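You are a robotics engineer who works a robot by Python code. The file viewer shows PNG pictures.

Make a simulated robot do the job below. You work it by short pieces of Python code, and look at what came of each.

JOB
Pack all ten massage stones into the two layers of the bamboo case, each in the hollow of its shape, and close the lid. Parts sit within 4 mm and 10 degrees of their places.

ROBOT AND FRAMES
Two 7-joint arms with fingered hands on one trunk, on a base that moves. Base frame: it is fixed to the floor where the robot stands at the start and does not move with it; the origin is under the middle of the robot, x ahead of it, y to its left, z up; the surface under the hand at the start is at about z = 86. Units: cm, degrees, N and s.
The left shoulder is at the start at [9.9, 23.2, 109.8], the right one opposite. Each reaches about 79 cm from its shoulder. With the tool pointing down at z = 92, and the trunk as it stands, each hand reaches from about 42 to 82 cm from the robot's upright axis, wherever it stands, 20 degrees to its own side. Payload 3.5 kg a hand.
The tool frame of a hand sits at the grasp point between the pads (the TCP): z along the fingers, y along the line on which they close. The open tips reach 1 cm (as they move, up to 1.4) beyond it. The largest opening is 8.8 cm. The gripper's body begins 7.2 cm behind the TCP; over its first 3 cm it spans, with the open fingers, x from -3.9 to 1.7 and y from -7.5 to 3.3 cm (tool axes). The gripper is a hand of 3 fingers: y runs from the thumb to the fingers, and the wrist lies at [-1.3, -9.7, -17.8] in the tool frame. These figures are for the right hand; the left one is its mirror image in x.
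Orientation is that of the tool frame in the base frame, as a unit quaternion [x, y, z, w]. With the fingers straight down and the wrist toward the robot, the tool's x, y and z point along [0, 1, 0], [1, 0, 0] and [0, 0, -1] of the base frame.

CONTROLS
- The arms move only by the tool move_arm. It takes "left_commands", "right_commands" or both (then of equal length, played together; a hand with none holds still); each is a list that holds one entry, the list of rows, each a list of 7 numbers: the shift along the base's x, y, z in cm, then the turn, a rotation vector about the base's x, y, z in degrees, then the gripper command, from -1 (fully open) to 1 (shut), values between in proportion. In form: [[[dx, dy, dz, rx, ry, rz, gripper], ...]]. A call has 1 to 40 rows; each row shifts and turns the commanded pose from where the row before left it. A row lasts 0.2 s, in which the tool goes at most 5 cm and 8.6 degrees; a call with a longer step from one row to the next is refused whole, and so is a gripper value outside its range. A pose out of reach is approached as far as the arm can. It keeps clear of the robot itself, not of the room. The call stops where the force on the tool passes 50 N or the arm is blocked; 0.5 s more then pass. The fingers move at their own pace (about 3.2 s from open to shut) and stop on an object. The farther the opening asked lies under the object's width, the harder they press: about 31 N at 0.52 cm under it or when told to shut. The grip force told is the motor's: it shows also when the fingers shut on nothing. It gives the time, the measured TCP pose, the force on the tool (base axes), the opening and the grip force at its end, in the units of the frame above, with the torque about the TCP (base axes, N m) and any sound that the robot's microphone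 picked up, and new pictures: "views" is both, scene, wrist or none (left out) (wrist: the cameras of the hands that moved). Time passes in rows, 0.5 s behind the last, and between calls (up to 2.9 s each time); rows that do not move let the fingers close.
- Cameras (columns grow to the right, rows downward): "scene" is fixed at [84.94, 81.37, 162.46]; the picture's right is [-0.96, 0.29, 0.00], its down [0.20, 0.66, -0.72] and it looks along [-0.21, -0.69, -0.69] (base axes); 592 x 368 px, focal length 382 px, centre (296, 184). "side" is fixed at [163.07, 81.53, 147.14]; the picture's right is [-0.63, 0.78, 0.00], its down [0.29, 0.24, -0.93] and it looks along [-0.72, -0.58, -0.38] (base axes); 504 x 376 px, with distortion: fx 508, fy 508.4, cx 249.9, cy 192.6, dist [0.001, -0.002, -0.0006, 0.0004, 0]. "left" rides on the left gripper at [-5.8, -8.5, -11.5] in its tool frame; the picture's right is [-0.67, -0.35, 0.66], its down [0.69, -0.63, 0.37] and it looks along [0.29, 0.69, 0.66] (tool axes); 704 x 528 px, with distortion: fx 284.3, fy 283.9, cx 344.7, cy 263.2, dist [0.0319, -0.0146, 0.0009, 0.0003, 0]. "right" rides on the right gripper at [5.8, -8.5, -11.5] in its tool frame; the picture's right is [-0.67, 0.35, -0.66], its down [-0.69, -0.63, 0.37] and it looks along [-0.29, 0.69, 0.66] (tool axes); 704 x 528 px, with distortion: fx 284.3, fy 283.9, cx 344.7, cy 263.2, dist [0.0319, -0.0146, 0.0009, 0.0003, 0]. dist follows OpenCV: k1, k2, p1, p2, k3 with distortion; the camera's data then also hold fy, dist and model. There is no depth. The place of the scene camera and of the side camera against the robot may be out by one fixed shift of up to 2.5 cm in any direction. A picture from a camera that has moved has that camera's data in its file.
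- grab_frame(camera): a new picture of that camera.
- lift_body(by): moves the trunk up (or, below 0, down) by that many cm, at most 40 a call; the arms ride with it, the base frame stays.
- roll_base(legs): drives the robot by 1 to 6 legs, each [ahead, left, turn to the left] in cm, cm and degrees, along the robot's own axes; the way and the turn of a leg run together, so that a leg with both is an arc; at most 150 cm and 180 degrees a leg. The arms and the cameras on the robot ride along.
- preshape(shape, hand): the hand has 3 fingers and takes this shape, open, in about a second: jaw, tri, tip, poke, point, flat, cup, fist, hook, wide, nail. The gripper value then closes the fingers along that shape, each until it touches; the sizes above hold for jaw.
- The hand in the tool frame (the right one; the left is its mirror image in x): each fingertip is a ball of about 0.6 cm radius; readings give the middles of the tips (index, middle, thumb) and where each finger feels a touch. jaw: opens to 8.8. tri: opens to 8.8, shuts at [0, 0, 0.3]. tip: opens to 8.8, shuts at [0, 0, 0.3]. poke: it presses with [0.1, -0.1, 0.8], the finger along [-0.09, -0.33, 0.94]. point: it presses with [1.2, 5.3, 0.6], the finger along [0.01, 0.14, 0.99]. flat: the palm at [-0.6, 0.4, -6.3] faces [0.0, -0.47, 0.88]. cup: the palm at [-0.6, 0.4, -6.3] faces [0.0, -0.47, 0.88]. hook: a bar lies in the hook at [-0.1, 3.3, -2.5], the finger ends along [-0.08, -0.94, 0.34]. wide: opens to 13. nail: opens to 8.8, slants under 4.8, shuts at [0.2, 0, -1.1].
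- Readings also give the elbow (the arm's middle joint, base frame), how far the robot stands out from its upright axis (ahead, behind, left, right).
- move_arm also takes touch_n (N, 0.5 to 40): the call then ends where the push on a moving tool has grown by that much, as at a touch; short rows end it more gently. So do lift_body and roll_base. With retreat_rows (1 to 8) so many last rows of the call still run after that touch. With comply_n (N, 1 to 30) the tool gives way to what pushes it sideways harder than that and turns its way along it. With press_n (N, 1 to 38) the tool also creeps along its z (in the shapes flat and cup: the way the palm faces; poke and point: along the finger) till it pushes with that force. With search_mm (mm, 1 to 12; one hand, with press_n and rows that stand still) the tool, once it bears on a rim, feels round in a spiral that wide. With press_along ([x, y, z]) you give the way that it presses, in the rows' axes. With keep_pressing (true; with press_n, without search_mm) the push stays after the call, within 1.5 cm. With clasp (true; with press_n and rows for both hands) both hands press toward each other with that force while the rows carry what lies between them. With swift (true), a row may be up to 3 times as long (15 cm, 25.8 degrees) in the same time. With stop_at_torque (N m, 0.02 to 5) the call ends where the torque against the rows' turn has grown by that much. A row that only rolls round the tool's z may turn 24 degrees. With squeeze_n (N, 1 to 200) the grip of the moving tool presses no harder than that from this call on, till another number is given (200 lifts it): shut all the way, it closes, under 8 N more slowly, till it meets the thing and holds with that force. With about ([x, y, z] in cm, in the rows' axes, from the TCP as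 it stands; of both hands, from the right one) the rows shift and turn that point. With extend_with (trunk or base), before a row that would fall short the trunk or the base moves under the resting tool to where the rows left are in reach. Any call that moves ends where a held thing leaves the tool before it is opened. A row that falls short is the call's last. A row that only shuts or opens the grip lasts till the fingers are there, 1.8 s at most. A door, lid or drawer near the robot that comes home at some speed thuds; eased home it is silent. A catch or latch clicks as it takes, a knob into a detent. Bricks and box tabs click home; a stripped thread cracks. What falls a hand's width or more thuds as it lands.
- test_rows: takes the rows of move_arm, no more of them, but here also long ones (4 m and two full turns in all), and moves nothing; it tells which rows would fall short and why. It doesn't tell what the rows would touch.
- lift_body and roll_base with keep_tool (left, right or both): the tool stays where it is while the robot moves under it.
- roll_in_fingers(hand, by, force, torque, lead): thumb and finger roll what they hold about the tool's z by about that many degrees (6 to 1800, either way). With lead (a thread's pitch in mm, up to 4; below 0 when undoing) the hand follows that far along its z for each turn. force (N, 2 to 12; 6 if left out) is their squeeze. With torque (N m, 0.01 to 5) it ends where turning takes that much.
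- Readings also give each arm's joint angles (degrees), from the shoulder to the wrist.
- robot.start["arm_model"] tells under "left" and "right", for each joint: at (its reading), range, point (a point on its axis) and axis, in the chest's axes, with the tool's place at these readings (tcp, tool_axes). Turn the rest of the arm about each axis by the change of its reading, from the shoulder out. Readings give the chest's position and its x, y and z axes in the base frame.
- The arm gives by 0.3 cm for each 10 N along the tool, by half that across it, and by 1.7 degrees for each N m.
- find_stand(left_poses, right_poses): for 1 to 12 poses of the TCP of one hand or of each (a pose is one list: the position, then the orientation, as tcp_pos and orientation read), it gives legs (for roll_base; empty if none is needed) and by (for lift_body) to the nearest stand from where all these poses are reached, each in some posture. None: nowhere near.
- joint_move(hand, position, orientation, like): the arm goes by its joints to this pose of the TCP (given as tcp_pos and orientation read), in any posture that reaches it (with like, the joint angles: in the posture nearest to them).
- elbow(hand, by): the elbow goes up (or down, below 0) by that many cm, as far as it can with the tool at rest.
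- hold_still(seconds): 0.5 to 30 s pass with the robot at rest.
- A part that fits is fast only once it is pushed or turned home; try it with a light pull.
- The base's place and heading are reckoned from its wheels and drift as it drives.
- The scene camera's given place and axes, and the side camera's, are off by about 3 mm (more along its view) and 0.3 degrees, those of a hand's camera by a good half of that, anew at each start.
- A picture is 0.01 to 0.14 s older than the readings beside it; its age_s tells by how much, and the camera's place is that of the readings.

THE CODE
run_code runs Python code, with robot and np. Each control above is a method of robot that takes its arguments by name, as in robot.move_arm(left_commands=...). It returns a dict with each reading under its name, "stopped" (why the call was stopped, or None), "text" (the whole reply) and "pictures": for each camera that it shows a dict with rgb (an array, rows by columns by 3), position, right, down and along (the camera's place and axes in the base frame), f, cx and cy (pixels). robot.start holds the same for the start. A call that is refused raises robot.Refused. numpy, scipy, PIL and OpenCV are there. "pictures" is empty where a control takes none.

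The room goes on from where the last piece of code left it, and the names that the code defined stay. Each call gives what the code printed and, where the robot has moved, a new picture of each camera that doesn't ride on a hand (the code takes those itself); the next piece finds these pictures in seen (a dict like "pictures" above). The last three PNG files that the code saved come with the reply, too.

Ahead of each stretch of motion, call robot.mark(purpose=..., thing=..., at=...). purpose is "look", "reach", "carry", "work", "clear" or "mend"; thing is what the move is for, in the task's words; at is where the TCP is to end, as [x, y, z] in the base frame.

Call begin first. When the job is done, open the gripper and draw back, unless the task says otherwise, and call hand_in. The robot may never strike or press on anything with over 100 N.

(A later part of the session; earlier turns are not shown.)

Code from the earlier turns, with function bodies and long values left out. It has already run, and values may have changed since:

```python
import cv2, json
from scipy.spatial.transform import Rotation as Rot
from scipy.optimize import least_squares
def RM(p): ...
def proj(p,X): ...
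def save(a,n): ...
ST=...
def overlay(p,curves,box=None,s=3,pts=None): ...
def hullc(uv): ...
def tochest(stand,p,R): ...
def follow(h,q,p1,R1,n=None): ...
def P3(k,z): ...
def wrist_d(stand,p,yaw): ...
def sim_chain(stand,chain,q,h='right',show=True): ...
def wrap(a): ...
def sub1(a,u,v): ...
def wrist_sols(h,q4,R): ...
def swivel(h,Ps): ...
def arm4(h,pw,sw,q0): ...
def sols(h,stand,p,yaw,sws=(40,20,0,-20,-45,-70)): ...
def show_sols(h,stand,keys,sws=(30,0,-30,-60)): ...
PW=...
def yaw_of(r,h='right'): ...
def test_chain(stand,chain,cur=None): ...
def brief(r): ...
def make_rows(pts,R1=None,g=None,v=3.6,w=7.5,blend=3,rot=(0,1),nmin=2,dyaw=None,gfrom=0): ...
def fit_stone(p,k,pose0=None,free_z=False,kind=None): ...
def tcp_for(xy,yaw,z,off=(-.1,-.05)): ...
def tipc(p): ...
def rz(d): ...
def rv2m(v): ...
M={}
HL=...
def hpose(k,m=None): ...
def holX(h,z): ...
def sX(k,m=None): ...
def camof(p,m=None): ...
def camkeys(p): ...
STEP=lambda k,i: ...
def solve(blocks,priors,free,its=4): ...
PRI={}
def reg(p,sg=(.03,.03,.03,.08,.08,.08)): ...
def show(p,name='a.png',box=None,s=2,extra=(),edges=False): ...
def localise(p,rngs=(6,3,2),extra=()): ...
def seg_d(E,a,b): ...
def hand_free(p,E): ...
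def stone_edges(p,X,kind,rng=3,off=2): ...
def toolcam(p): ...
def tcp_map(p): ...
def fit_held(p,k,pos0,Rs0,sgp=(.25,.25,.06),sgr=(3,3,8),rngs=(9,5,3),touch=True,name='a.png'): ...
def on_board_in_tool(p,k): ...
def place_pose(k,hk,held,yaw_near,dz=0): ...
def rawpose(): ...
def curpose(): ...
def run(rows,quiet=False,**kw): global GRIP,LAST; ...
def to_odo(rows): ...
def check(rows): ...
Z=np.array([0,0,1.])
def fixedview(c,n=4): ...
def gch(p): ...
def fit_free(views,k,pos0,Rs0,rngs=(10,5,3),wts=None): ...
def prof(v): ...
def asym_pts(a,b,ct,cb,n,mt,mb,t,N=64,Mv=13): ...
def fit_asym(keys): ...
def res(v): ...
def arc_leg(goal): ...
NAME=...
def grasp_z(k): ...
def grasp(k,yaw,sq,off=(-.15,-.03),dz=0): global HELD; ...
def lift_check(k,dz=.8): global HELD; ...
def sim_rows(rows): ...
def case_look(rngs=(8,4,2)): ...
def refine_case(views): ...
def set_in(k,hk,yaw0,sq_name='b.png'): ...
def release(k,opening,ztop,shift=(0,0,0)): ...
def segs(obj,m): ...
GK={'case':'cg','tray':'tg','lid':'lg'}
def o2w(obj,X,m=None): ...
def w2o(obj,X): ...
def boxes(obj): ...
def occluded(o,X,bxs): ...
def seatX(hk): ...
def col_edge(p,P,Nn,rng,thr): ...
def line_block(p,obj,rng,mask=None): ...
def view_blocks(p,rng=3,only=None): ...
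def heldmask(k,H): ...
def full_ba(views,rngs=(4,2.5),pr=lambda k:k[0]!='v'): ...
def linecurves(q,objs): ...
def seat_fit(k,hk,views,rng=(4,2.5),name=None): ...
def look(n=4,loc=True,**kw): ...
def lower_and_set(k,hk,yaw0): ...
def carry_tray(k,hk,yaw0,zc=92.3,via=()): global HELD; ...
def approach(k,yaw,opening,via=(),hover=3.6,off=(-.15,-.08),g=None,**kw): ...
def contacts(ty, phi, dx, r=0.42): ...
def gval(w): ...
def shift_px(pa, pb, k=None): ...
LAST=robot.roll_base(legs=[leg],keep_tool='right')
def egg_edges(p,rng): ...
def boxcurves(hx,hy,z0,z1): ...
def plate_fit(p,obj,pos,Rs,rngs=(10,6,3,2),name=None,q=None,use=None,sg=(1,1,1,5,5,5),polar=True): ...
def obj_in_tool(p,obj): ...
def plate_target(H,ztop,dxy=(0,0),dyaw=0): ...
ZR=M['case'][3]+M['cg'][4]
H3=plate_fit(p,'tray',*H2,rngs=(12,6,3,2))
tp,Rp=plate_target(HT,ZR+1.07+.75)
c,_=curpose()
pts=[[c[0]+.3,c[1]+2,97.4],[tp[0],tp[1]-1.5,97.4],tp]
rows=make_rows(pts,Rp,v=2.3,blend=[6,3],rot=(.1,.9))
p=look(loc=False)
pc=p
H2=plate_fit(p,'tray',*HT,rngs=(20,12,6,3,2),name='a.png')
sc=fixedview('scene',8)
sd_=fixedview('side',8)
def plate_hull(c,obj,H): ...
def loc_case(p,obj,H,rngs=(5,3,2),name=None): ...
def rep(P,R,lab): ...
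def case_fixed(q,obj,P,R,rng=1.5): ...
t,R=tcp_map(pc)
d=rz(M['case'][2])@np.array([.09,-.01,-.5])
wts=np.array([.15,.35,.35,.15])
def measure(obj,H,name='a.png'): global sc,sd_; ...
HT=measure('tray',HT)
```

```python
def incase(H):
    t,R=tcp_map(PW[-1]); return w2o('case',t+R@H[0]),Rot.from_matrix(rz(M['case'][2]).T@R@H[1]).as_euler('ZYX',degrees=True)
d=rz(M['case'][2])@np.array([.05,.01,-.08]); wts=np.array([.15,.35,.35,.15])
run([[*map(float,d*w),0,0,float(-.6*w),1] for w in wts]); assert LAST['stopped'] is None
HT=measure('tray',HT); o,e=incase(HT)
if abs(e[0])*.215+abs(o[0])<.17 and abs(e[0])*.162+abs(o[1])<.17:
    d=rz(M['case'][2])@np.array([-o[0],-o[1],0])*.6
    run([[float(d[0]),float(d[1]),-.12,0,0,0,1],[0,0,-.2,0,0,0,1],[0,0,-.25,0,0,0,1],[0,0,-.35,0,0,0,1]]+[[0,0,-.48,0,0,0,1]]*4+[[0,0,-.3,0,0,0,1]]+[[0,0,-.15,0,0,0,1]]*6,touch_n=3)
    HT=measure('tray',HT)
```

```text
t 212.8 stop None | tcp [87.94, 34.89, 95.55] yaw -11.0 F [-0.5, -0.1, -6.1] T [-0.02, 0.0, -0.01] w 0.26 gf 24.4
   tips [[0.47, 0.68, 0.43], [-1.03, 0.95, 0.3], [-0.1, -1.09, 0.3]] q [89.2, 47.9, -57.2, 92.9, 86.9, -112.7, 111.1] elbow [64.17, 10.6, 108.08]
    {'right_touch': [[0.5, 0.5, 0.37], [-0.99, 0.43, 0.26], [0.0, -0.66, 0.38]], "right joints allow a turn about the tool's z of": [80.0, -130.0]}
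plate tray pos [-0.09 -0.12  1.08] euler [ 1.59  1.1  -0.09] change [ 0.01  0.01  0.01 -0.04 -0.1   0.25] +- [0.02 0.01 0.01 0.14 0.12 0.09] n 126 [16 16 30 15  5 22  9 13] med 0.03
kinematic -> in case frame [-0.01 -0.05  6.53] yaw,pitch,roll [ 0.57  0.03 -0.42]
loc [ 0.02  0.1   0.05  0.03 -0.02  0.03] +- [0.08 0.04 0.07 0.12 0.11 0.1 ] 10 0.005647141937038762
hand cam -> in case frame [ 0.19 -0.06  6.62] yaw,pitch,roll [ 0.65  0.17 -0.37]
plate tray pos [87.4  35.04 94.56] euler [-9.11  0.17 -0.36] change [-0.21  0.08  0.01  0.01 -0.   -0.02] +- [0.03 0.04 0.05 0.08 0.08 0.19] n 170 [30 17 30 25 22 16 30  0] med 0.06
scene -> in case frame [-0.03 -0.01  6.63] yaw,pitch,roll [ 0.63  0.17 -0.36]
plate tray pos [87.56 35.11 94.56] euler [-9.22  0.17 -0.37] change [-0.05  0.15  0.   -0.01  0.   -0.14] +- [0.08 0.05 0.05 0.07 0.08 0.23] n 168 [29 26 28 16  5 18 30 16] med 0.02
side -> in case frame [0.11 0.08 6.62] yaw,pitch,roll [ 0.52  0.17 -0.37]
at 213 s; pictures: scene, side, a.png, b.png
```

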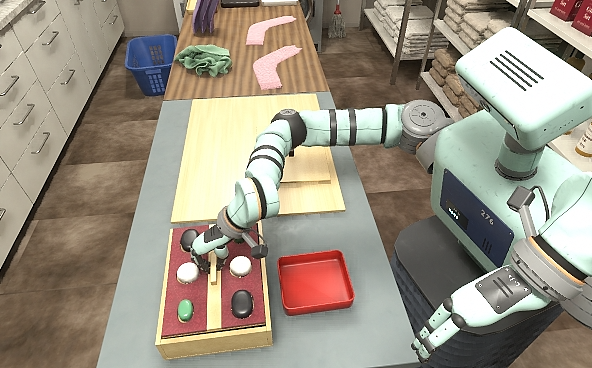

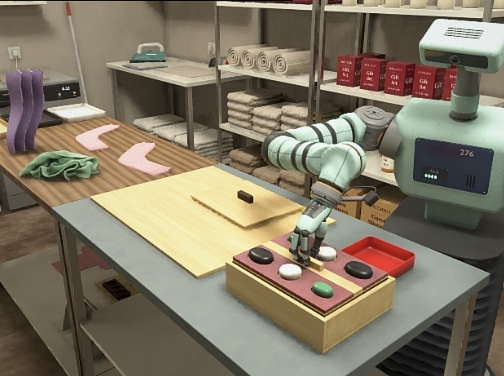

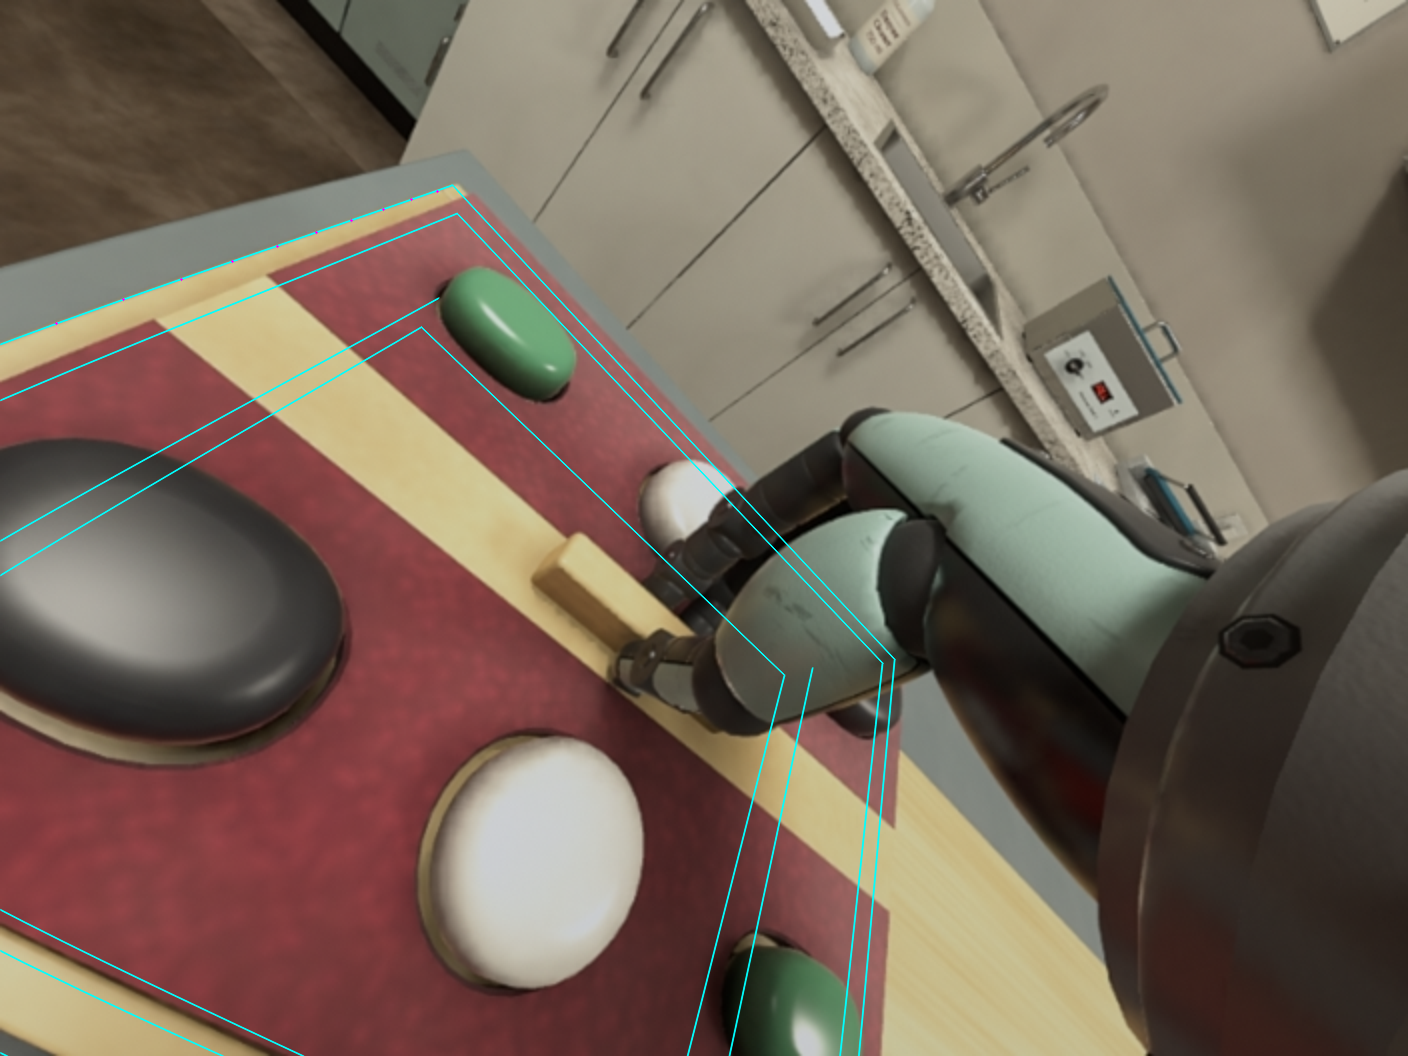

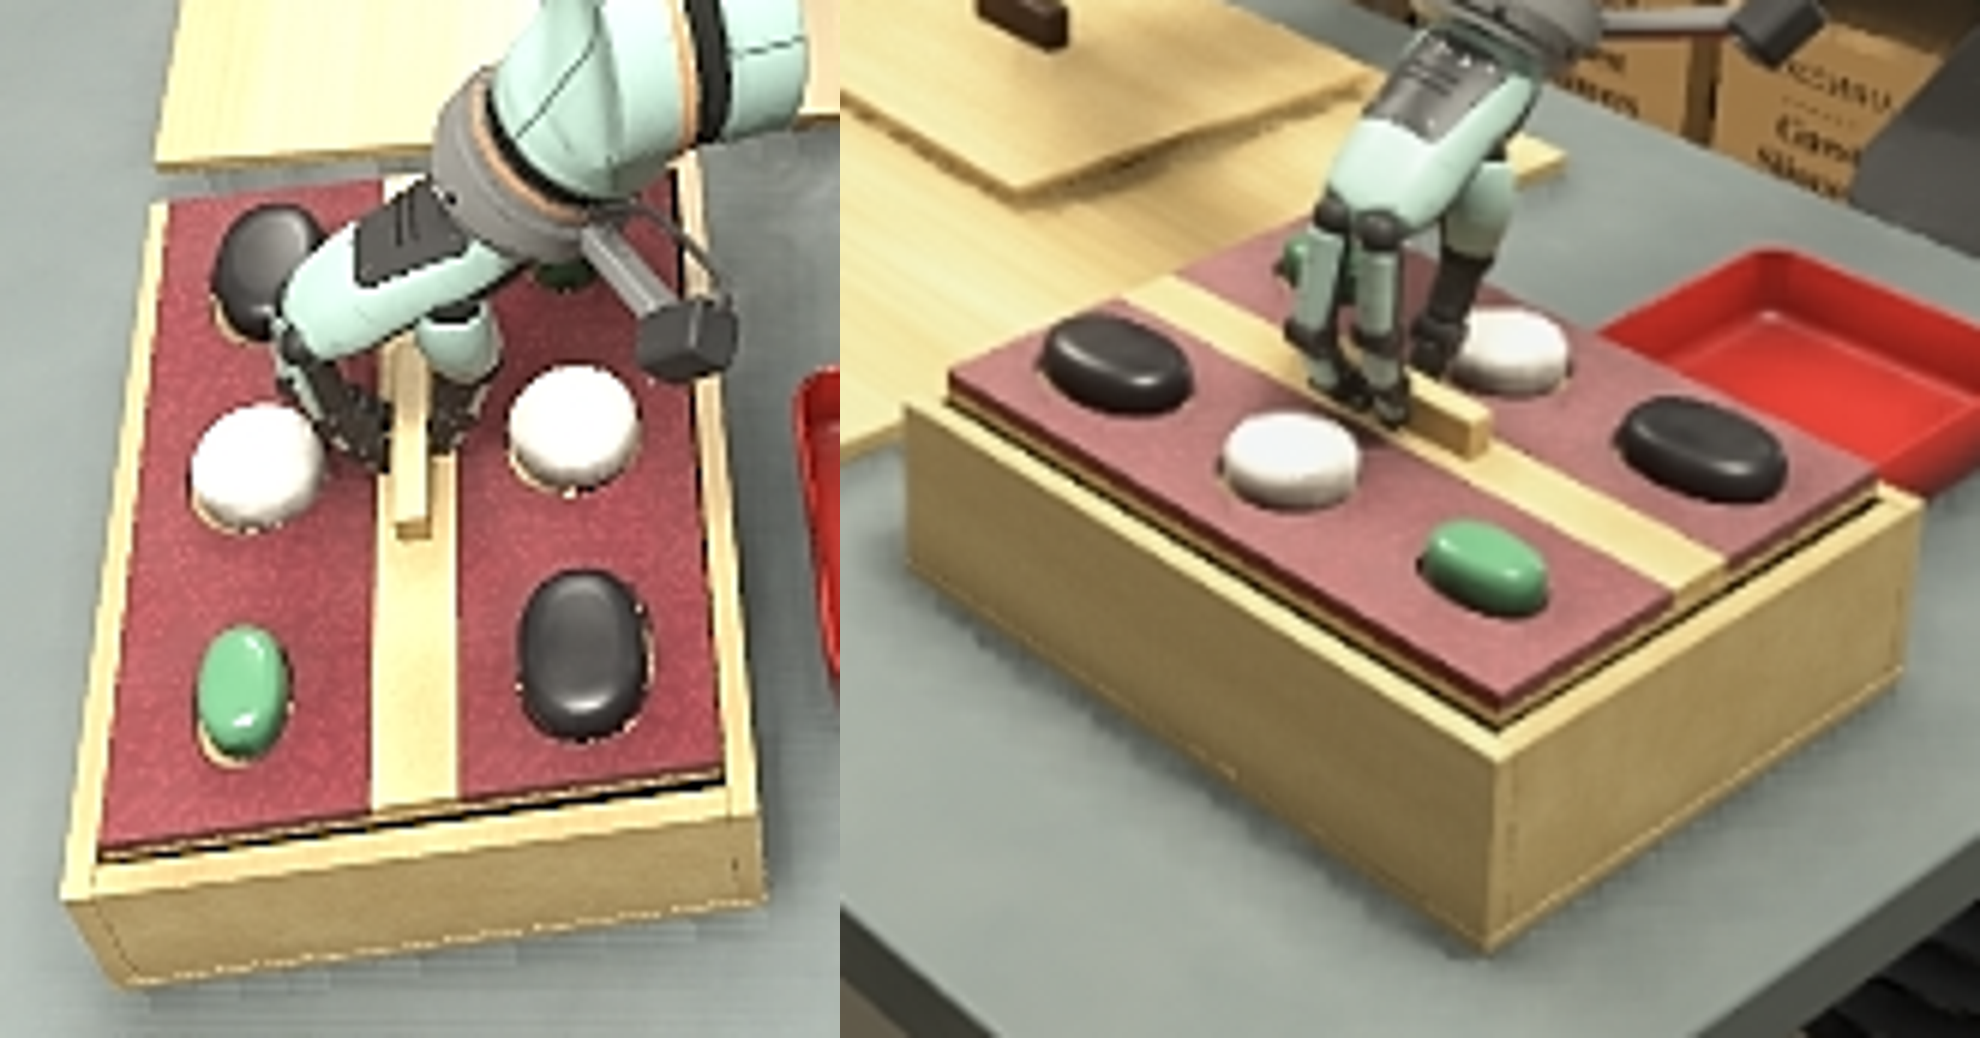

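```python
def loc_case(p,obj,H,rngs=(8,4,2),name=None):
    poly=plate_hull(toolcam(p),obj,H)
    Sg=segs('case',M); Sg=Sg[np.arange(len(Sg))%7<4]; ts=np.linspace(.01,.99,90); ii=np.repeat(np.arange(len(Sg)),len(ts)); tt=np.tile(ts,len(Sg))
    X=o2w('case',Sg[ii,0]*(1-tt)[:,None]+Sg[ii,1]*tt[:,None]); D=((Sg[ii,1]-Sg[ii,0])*.002)@rz(M['case'][2]).T
    for rng in rngs:
        q=camof(p); Pp=proj(q,X); T=proj(q,X+D)-Pp; T/=np.linalg.norm(T,axis=1,keepdims=True); Nn=np.c_[T[:,1],-T[:,0]]
        E,ok=col_edge(q,Pp,Nn,rng,3.5); Xc=(X-q['position'])@RM(q).T; ok&=(Xc[:,2]>0)&(np.hypot(Xc[:,0],Xc[:,1])<1.6*Xc[:,2])&hand_free(p,E)
        ok&=np.array([cv2.pointPolygonTest(poly,(float(e[0]),float(e[1])),True)<-2.2 for e in E])&np.array([cv2.pointPolygonTest(poly,(float(e[0]),float(e[1])),True)<-1 for e in Pp])
        sd,med=solve([([p['id']],lambda m:((proj(camof(p,m),X[ok])-E[ok])*Nn[ok]).sum(1)/(.7*max(1,rng/2)),.3)],PRI,[p['id']],4)
    p['edges']=E[ok]; p['loc']=True; t,R=tcp_map(p)
    print('loc',M[p['id']].round(2),'+-',sd[p['id']].round(2),np.bincount(ii[ok],minlength=8),med)
    rep(t+R@H[0],R@H[1],'hand cam')
    if name: q=camof(p); save(overlay(q,linecurves(q,['case'])+[poly.astype(float)],None,2,E[ok]),name)
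def plate_hull(c,obj,H):
    x,y=M[GK[obj]][:2]; s=np.linspace(-1,1,41); X=np.vstack([np.c_[s*x,0*s+y,0*s],np.c_[0*s+x,-s*y,0*s],np.c_[-s*x,0*s-y,0*s],np.c_[0*s-x,s*y,0*s]])@H[1].T+H[0]
    Xc=(X-c['position'])@RM(c).T; r=np.hypot(Xc[:,0],Xc[:,1]); out=r>1.7*Xc[:,2]; Xc[out,2]=r[out]/1.7
    return proj(c,Xc@RM(c)+c['position']).astype(np.float32)
for v in PW[-3:]:
    Hh=plate_fit(v,'tray',*HT,rngs=(16,10,6,3,2)); loc_case(v,'tray',Hh,name='a.png')
```

```text
plate tray pos [-0.07 -0.13  1.09] euler [0.67 1.05 0.02] change [ 0.02 -0.    0.   -0.05  0.1   0.92] +- [0.02 0.01 0.01 0.14 0.12 0.08] n 127 [16 16 29 15  5 24 10 12] med 0.02
loc [-0.08 -0.01 -0.02 -0.01  0.01  0.03] +- [0.01 0.03 0.06 0.12 0.11 0.09] [ 1 57  0  0  3  0 16  0] 0.05793286375514101
hand cam -> in case frame [-0.1   0.01  7.25] yaw,pitch,roll [-1.52 -0.05 -0.19]
plate tray pos [-0.1  -0.13  1.08] euler [1.85 1.15 0.02] change [-0.01 -0.01 -0.01  0.05  0.1  -0.25] +- [0.02 0.01 0.01 0.14 0.13 0.09] n 127 [16 16 30 15  5 23  9 13] med 0.01
loc [-0.04 -0.02 -0.01 -0.02 -0.03  0.07] +- [0.02 0.04 0.07 0.12 0.11 0.09] [ 0 58  0  0  3  0  0  0] 0.17875384803826064
hand cam -> in case frame [-0.1  -0.02  6.66] yaw,pitch,roll [ 0.85  0.21 -0.35]
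plate tray pos [-0.09 -0.12  1.08] euler [ 1.6   1.15 -0.06] change [-0.    0.   -0.    0.04  0.03 -0.  ] +- [0.02 0.01 0.01 0.14 0.12 0.09] n 126 [16 16 30 15  5 22  9 13] med 0.04
loc [-0.19  0.13  0.06  0.03  0.01  0.06] +- [0.01 0.04 0.06 0.12 0.11 0.09] [ 1 58  0  0  1  0 14  0] 0.12282662021314168
hand cam -> in case frame [-0.02 -0.06  6.62] yaw,pitch,roll [ 0.69  0.24 -0.34]
at 213 s; pictures: a.png
```

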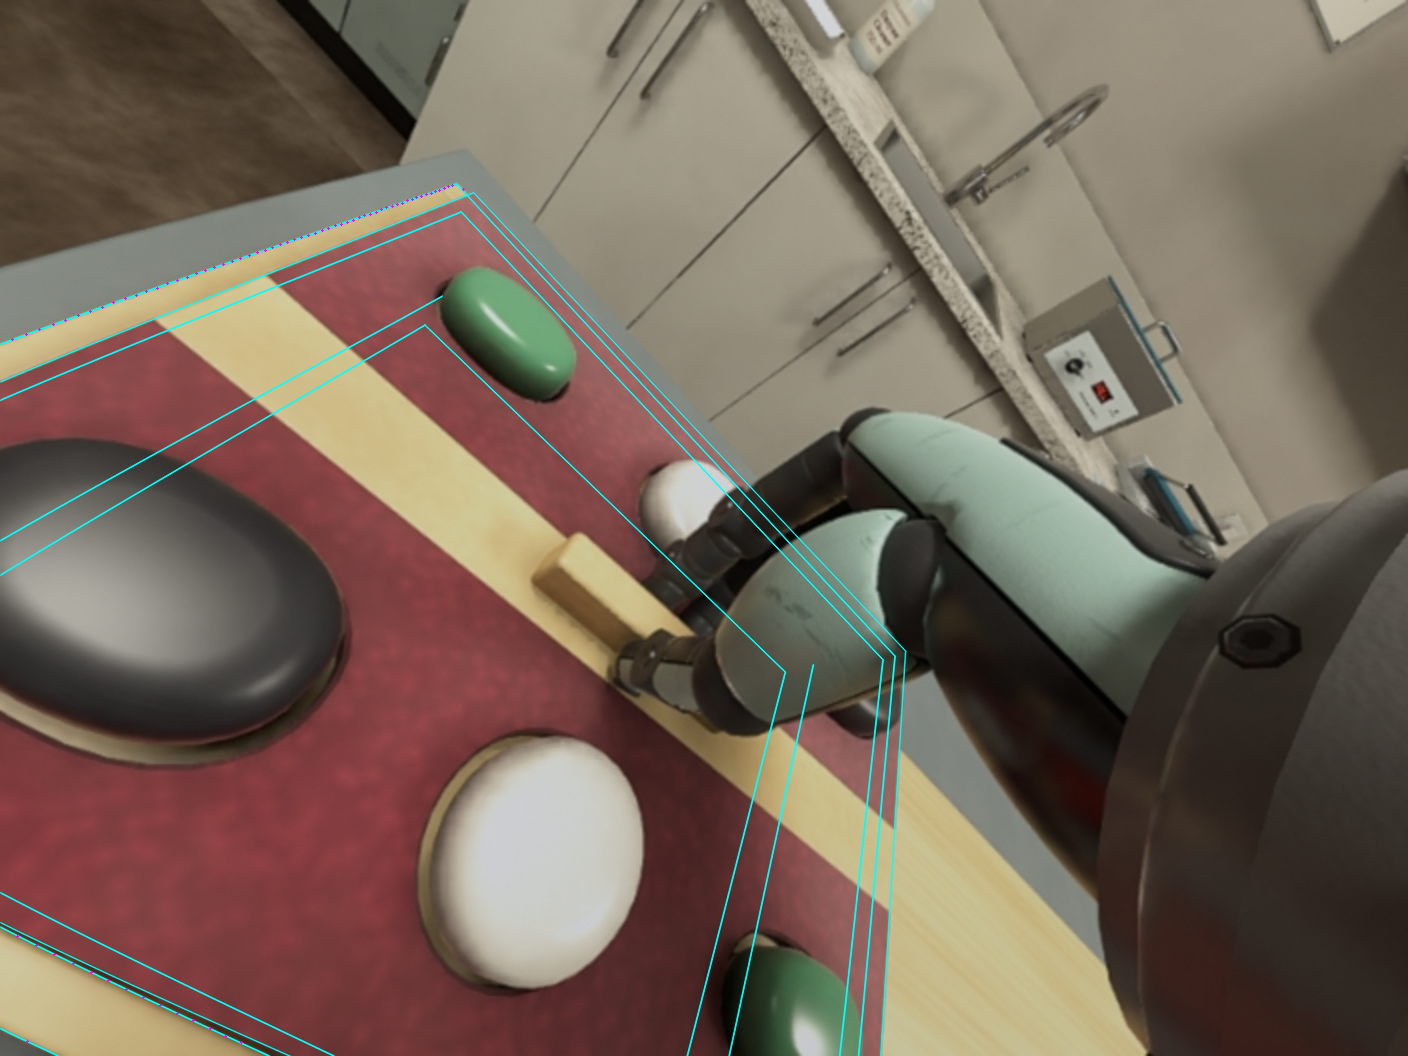

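```python
rows=[[.01,.02,-.06,0,0,-.35,1],[0,0,-.15,0,0,0,1],[0,0,-.25,0,0,0,1],[0,0,-.35,0,0,0,1]]+[[0,0,-.48,0,0,0,1]]*4+[[0,0,-.4,0,0,0,1],[0,0,-.25,0,0,0,1]]+[[0,0,-.14,0,0,0,1]]*5
check(rows); run(rows,touch_n=3.5)
HT=measure('tray',HT)
```

```text
t 216.1 stop stopped in row 14 (right hand): the force on the tool changed by as much as was asked; the commanded pose now lies on the row's line, as far along as the tool got | tcp [88.03, 34.79, 92.08] yaw -11.6 F [-0.4, 0.5, -3.3] T [-0.03, 0.03, -0.02] w 0.26 gf 23.9
   tips [[0.47, 0.68, 0.43], [-1.03, 0.95, 0.3], [-0.1, -1.09, 0.3]] q [85.7, 46.8, -58.5, 92.8, 82.0, -109.4, 111.1] elbow [64.18, 10.48, 106.13]
    {'right_touch': [[0.48, 0.51, 0.4], [-0.96, 0.56, 0.29], [-0.02, -0.69, 0.23]], "right joints allow a turn about the tool's z of": [50.0, -130.0], 'stopped in row 14 (right hand)': "the force on the tool changed by as much as was asked; the commanded pose now lies on the row's line, as far along as the tool got"}
plate tray pos [ 0.03 -0.14  1.03] euler [1.45 0.89 0.17] change [ 0.11 -0.02 -0.05 -0.21  0.27  0.15] +- [0.03 0.01 0.02 0.16 0.15 0.12] n 107 [16 16 30 11  5 23  0  6] med 0.06
kinematic -> in case frame [ 0.08 -0.02  3.11] yaw,pitch,roll [-0.15 -0.03 -0.16]
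loc [-0.06 -0.01  0.05 -0.06  0.08 -0.03] +- [0.01 0.01 0.01 0.07 0.07 0.07] [49 56 48 61  0  4  5 46] 0.09577362449088432
hand cam -> in case frame [0.01 0.14 3.11] yaw,pitch,roll [ 0.08 -0.01 -0.2 ]
plate tray pos [87.48 35.19 91.07] euler [-9.67 -0.02 -0.2 ] change [ 0.01  0.01  0.02  0.   -0.   -0.01] +- [0.04 0.1  0.09 0.08 0.08 0.32] n 107 [22 19  0 29 22 15  0  0] med 0.23
scene -> in case frame [0.02 0.15 3.13] yaw,pitch,roll [ 0.07 -0.02 -0.2 ]
plate tray pos [87.61 35.18 91.05] euler [-9.24 -0.01 -0.2 ] change [0.14 0.   0.   0.   0.   0.43] +- [0.09 0.1  0.05 0.08 0.08 0.42] n 79 [ 0 25  0  7 14 15  0 18] med 0.04
side -> in case frame [0.15 0.16 3.11] yaw,pitch,roll [ 0.5  -0.01 -0.2 ]
at 216 s; pictures: scene, side, a.png, b.png
```

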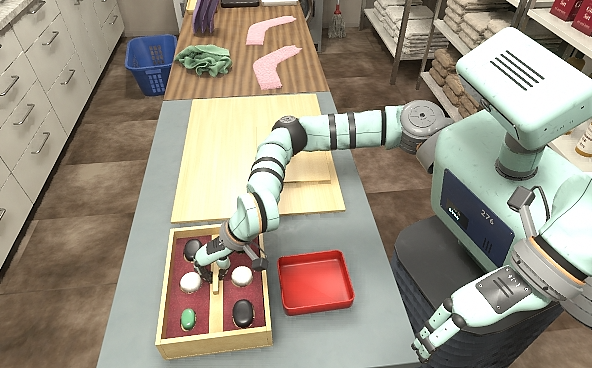

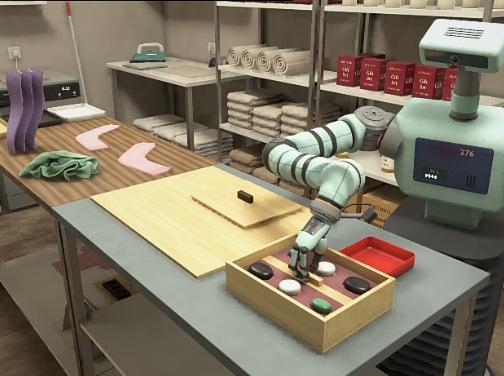

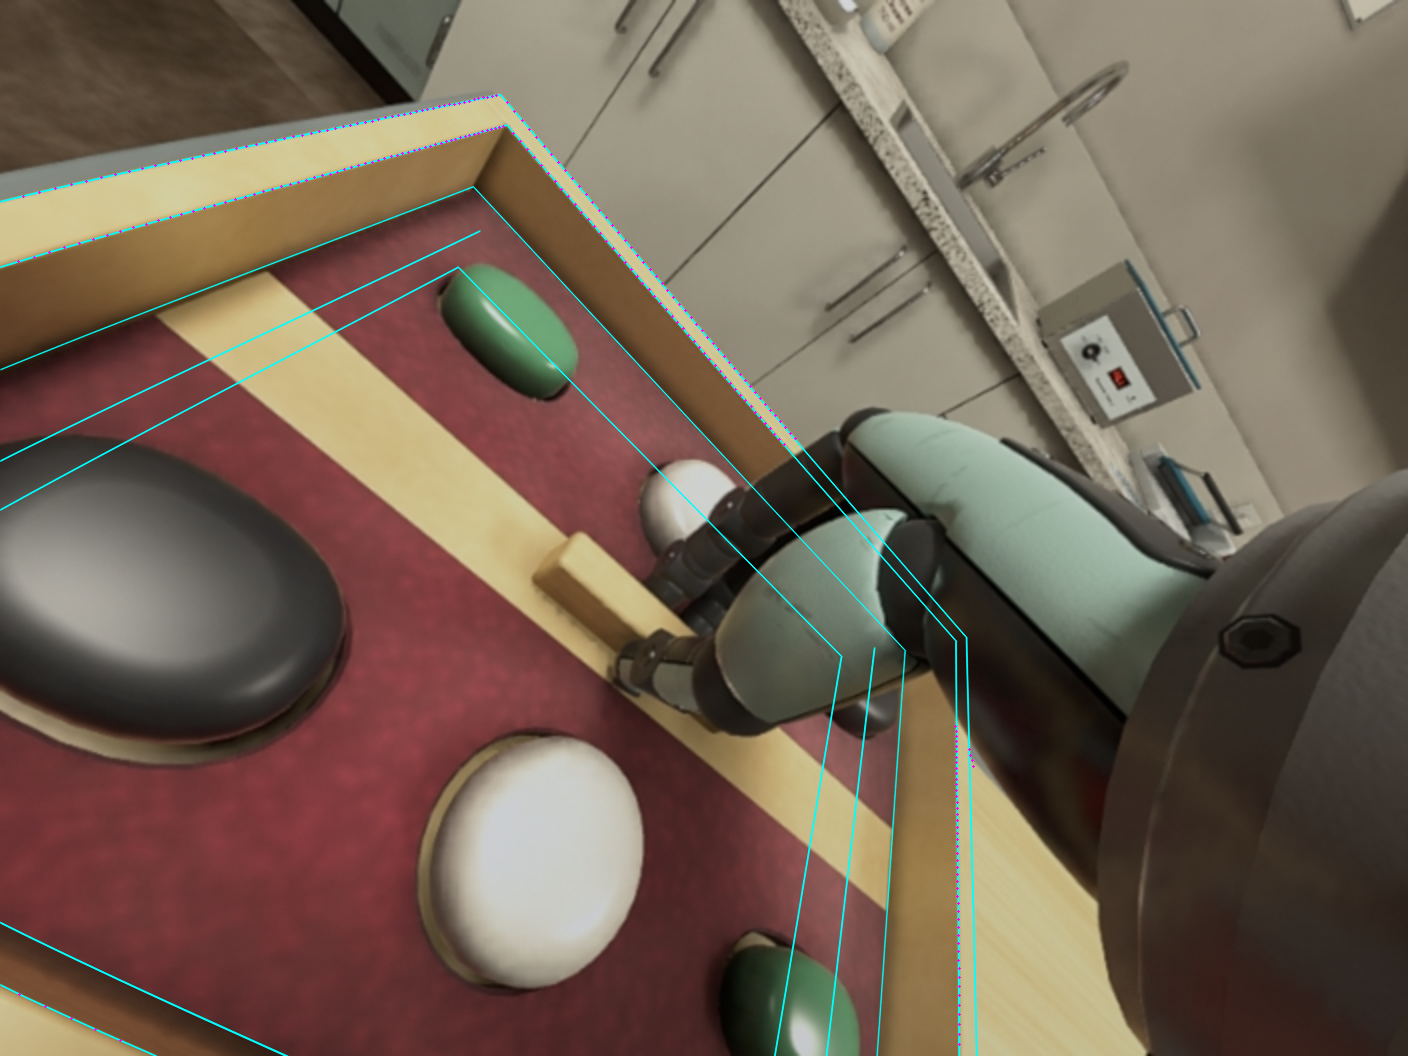

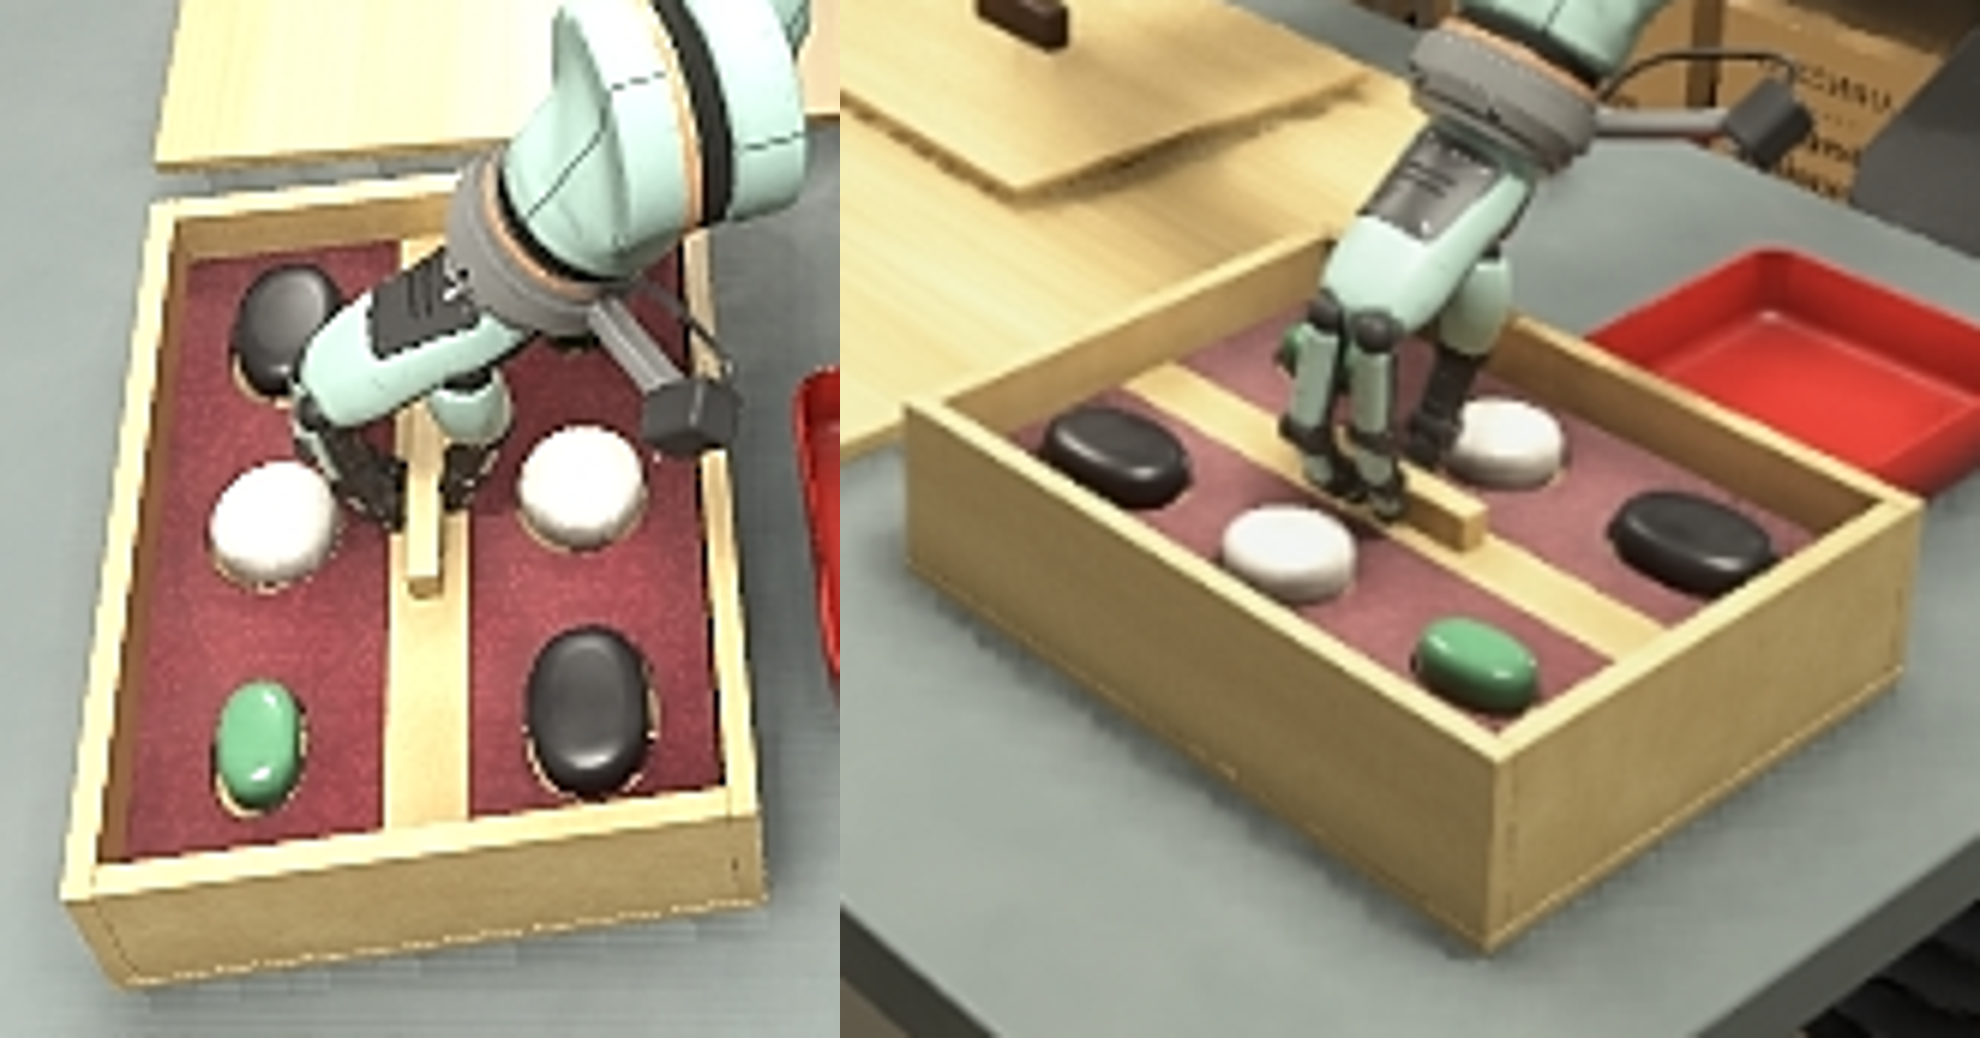

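```python
c,Rc=curpose(); g=gval(2.2); top=np.array([c[0],c[1],95.3])
robot.mark(purpose="clear",thing=NAME['tray'],at=list(map(float,top)))
rows=[[0,0,-.05,0,0,0,g],[0,0,.01,0,0,0,g],[0,0,.02,0,0,0,g],[0,0,.05,0,0,0,g]]+make_rows([top],None,g); check(rows)
run(rows); assert LAST['stopped'] is None
TRAY0=M['tray'].copy(); M['tray']=np.array([87.46,35.1,-9.7,M['case'][3]+3.05,TRAY0[4]])
p=look(loc=False); pt=p; t,R=curpose(); H=(R.T@(np.r_[M['tray'][:2],M['tray'][3]]-t),R.T@rz(M['tray'][2]))
H=plate_fit(p,'tray',*H,rngs=(10,6,3,2)); loc_case(p,'tray',H,name='a.png')
t,R=tcp_map(p); P_=t+R@H[0]; M['tray'][:4]=[P_[0],P_[1],Rot.from_matrix(R@H[1]).as_euler('ZYX',degrees=True)[0],P_[2]]
print(M['tray'],HL,ST)
sc=fixedview('scene',6); sd_=fixedview('side',6)
save(np.hstack([overlay(sc,[],(145,195,285,368),6),overlay(sd_,[],(215,195,405,368),6)]),'b.png')
q=camof(p); save(overlay(q,[hullc(proj(q,seatX(k))) for k in HL if HL[k][0]=='tray'],None,2),'c.png')
```

```text
t 218.7 stop None | tcp [87.9, 34.94, 95.32] yaw -11.6 F [-0.6, 0.3, -0.1] T [-0.01, 0.0, -0.01] w 2.19 gf 0.2
   tips [[0.54, 1.75, 0.37], [-0.97, 1.66, 0.27], [0.03, -1.86, 0.31]] q [89.0, 47.5, -57.4, 92.5, 86.7, -112.8, 111.6] elbow [64.02, 10.41, 108.19]
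    {"right joints allow a turn about the tool's z of": [80.0, -130.0]}
plate tray pos [-0.04 -0.12  4.24] euler [1.64 1.23 0.61] change [-0.03 -0.02 -0.09  0.32  0.26 -0.  ] +- [0.04 0.01 0.02 0.2  0.2  0.14] n 126 [16 15 30 12  6 26  6 15] med 0.17
loc [-0.03  0.08  0.02 -0.01  0.02  0.02] +- [0.01 0.02 0.01 0.08 0.08 0.07] [46 58 46 63  1  8 14 52] 0.042406074151009075
hand cam -> in case frame [-0.03  0.08  3.18] yaw,pitch,roll [0.21 0.34 0.23]
[87.42 35.13 -9.53 91.12  0.68] {'long': ('case', -1, -1, 90, 'long'), 'egg': ('case', -1, 1, -90, 'egg'), 'round': ('case', 1, -1, 90, 'round'), 'big': ('case', 1, 1, 90, 'big'), 'ovN': ('tray', -1, 1, 90, 'ov'), 'wN': ('tray', -1, 0, 90, 'w'), 'gN': ('tray', -1, -1, 90, 'g'), 'gF': ('tray', 1, 1, 90, 'g'), 'wF': ('tray', 1, 0, 90, 'w'), 'ovF': ('tray', 1, -1, 90, 'ov')} {'long': [np.float64(83.2711698179392), np.float64(10.172615750261985), np.float64(-37.93192134602394), 'long'], 'ov1': [np.float64(67.5072300200271), np.float64(14.37853755627498), np.float64(-45.92017410131334), 'ov'], 'w1': [np.float64(57.3687066869633), np.float64(16.798217802101547), np.float64(-30.42260672371452), 'w'], 'g1': [np.float64(82.63165065812653), np.float64(-25.31561533844755), np.float64(-63.719126739818115), 'g'], 'round': [np.float64(74.86490513002038), np.float64(-25.400780535717868), np.float64(0.9250003550282737), 'round'], 'big': [np.float64(78.3995592888883), np.float64(-34.6867237493642), np.float64(-16.37255249650008), 'big'], 'w2': [np.float64(67.99072357762351), np.float64(-35.48362371797042), np.float64(8.004679656281212), 'w'], 'egg': [np.float64(59.807625119866564), np.float64(-26.89202653820392), np.float64(100.71771200824875), 'egg'], 'g2': [np.float64(53.46384042382395), np.float64(-20.83190993142396), np.float64(76.4400793892787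), 'g'], 'ov2': [np.float64(50.673884833402425), np.float64(-31.83352108379999), np.float64(-15.886228698738423), 'ov'], 'g2b': [np.float64(64.85231177919086), np.float64(-21.88265444243714), 78, 'g']}
at 219 s; pictures: scene, side, a.png, b.png, c.png
```

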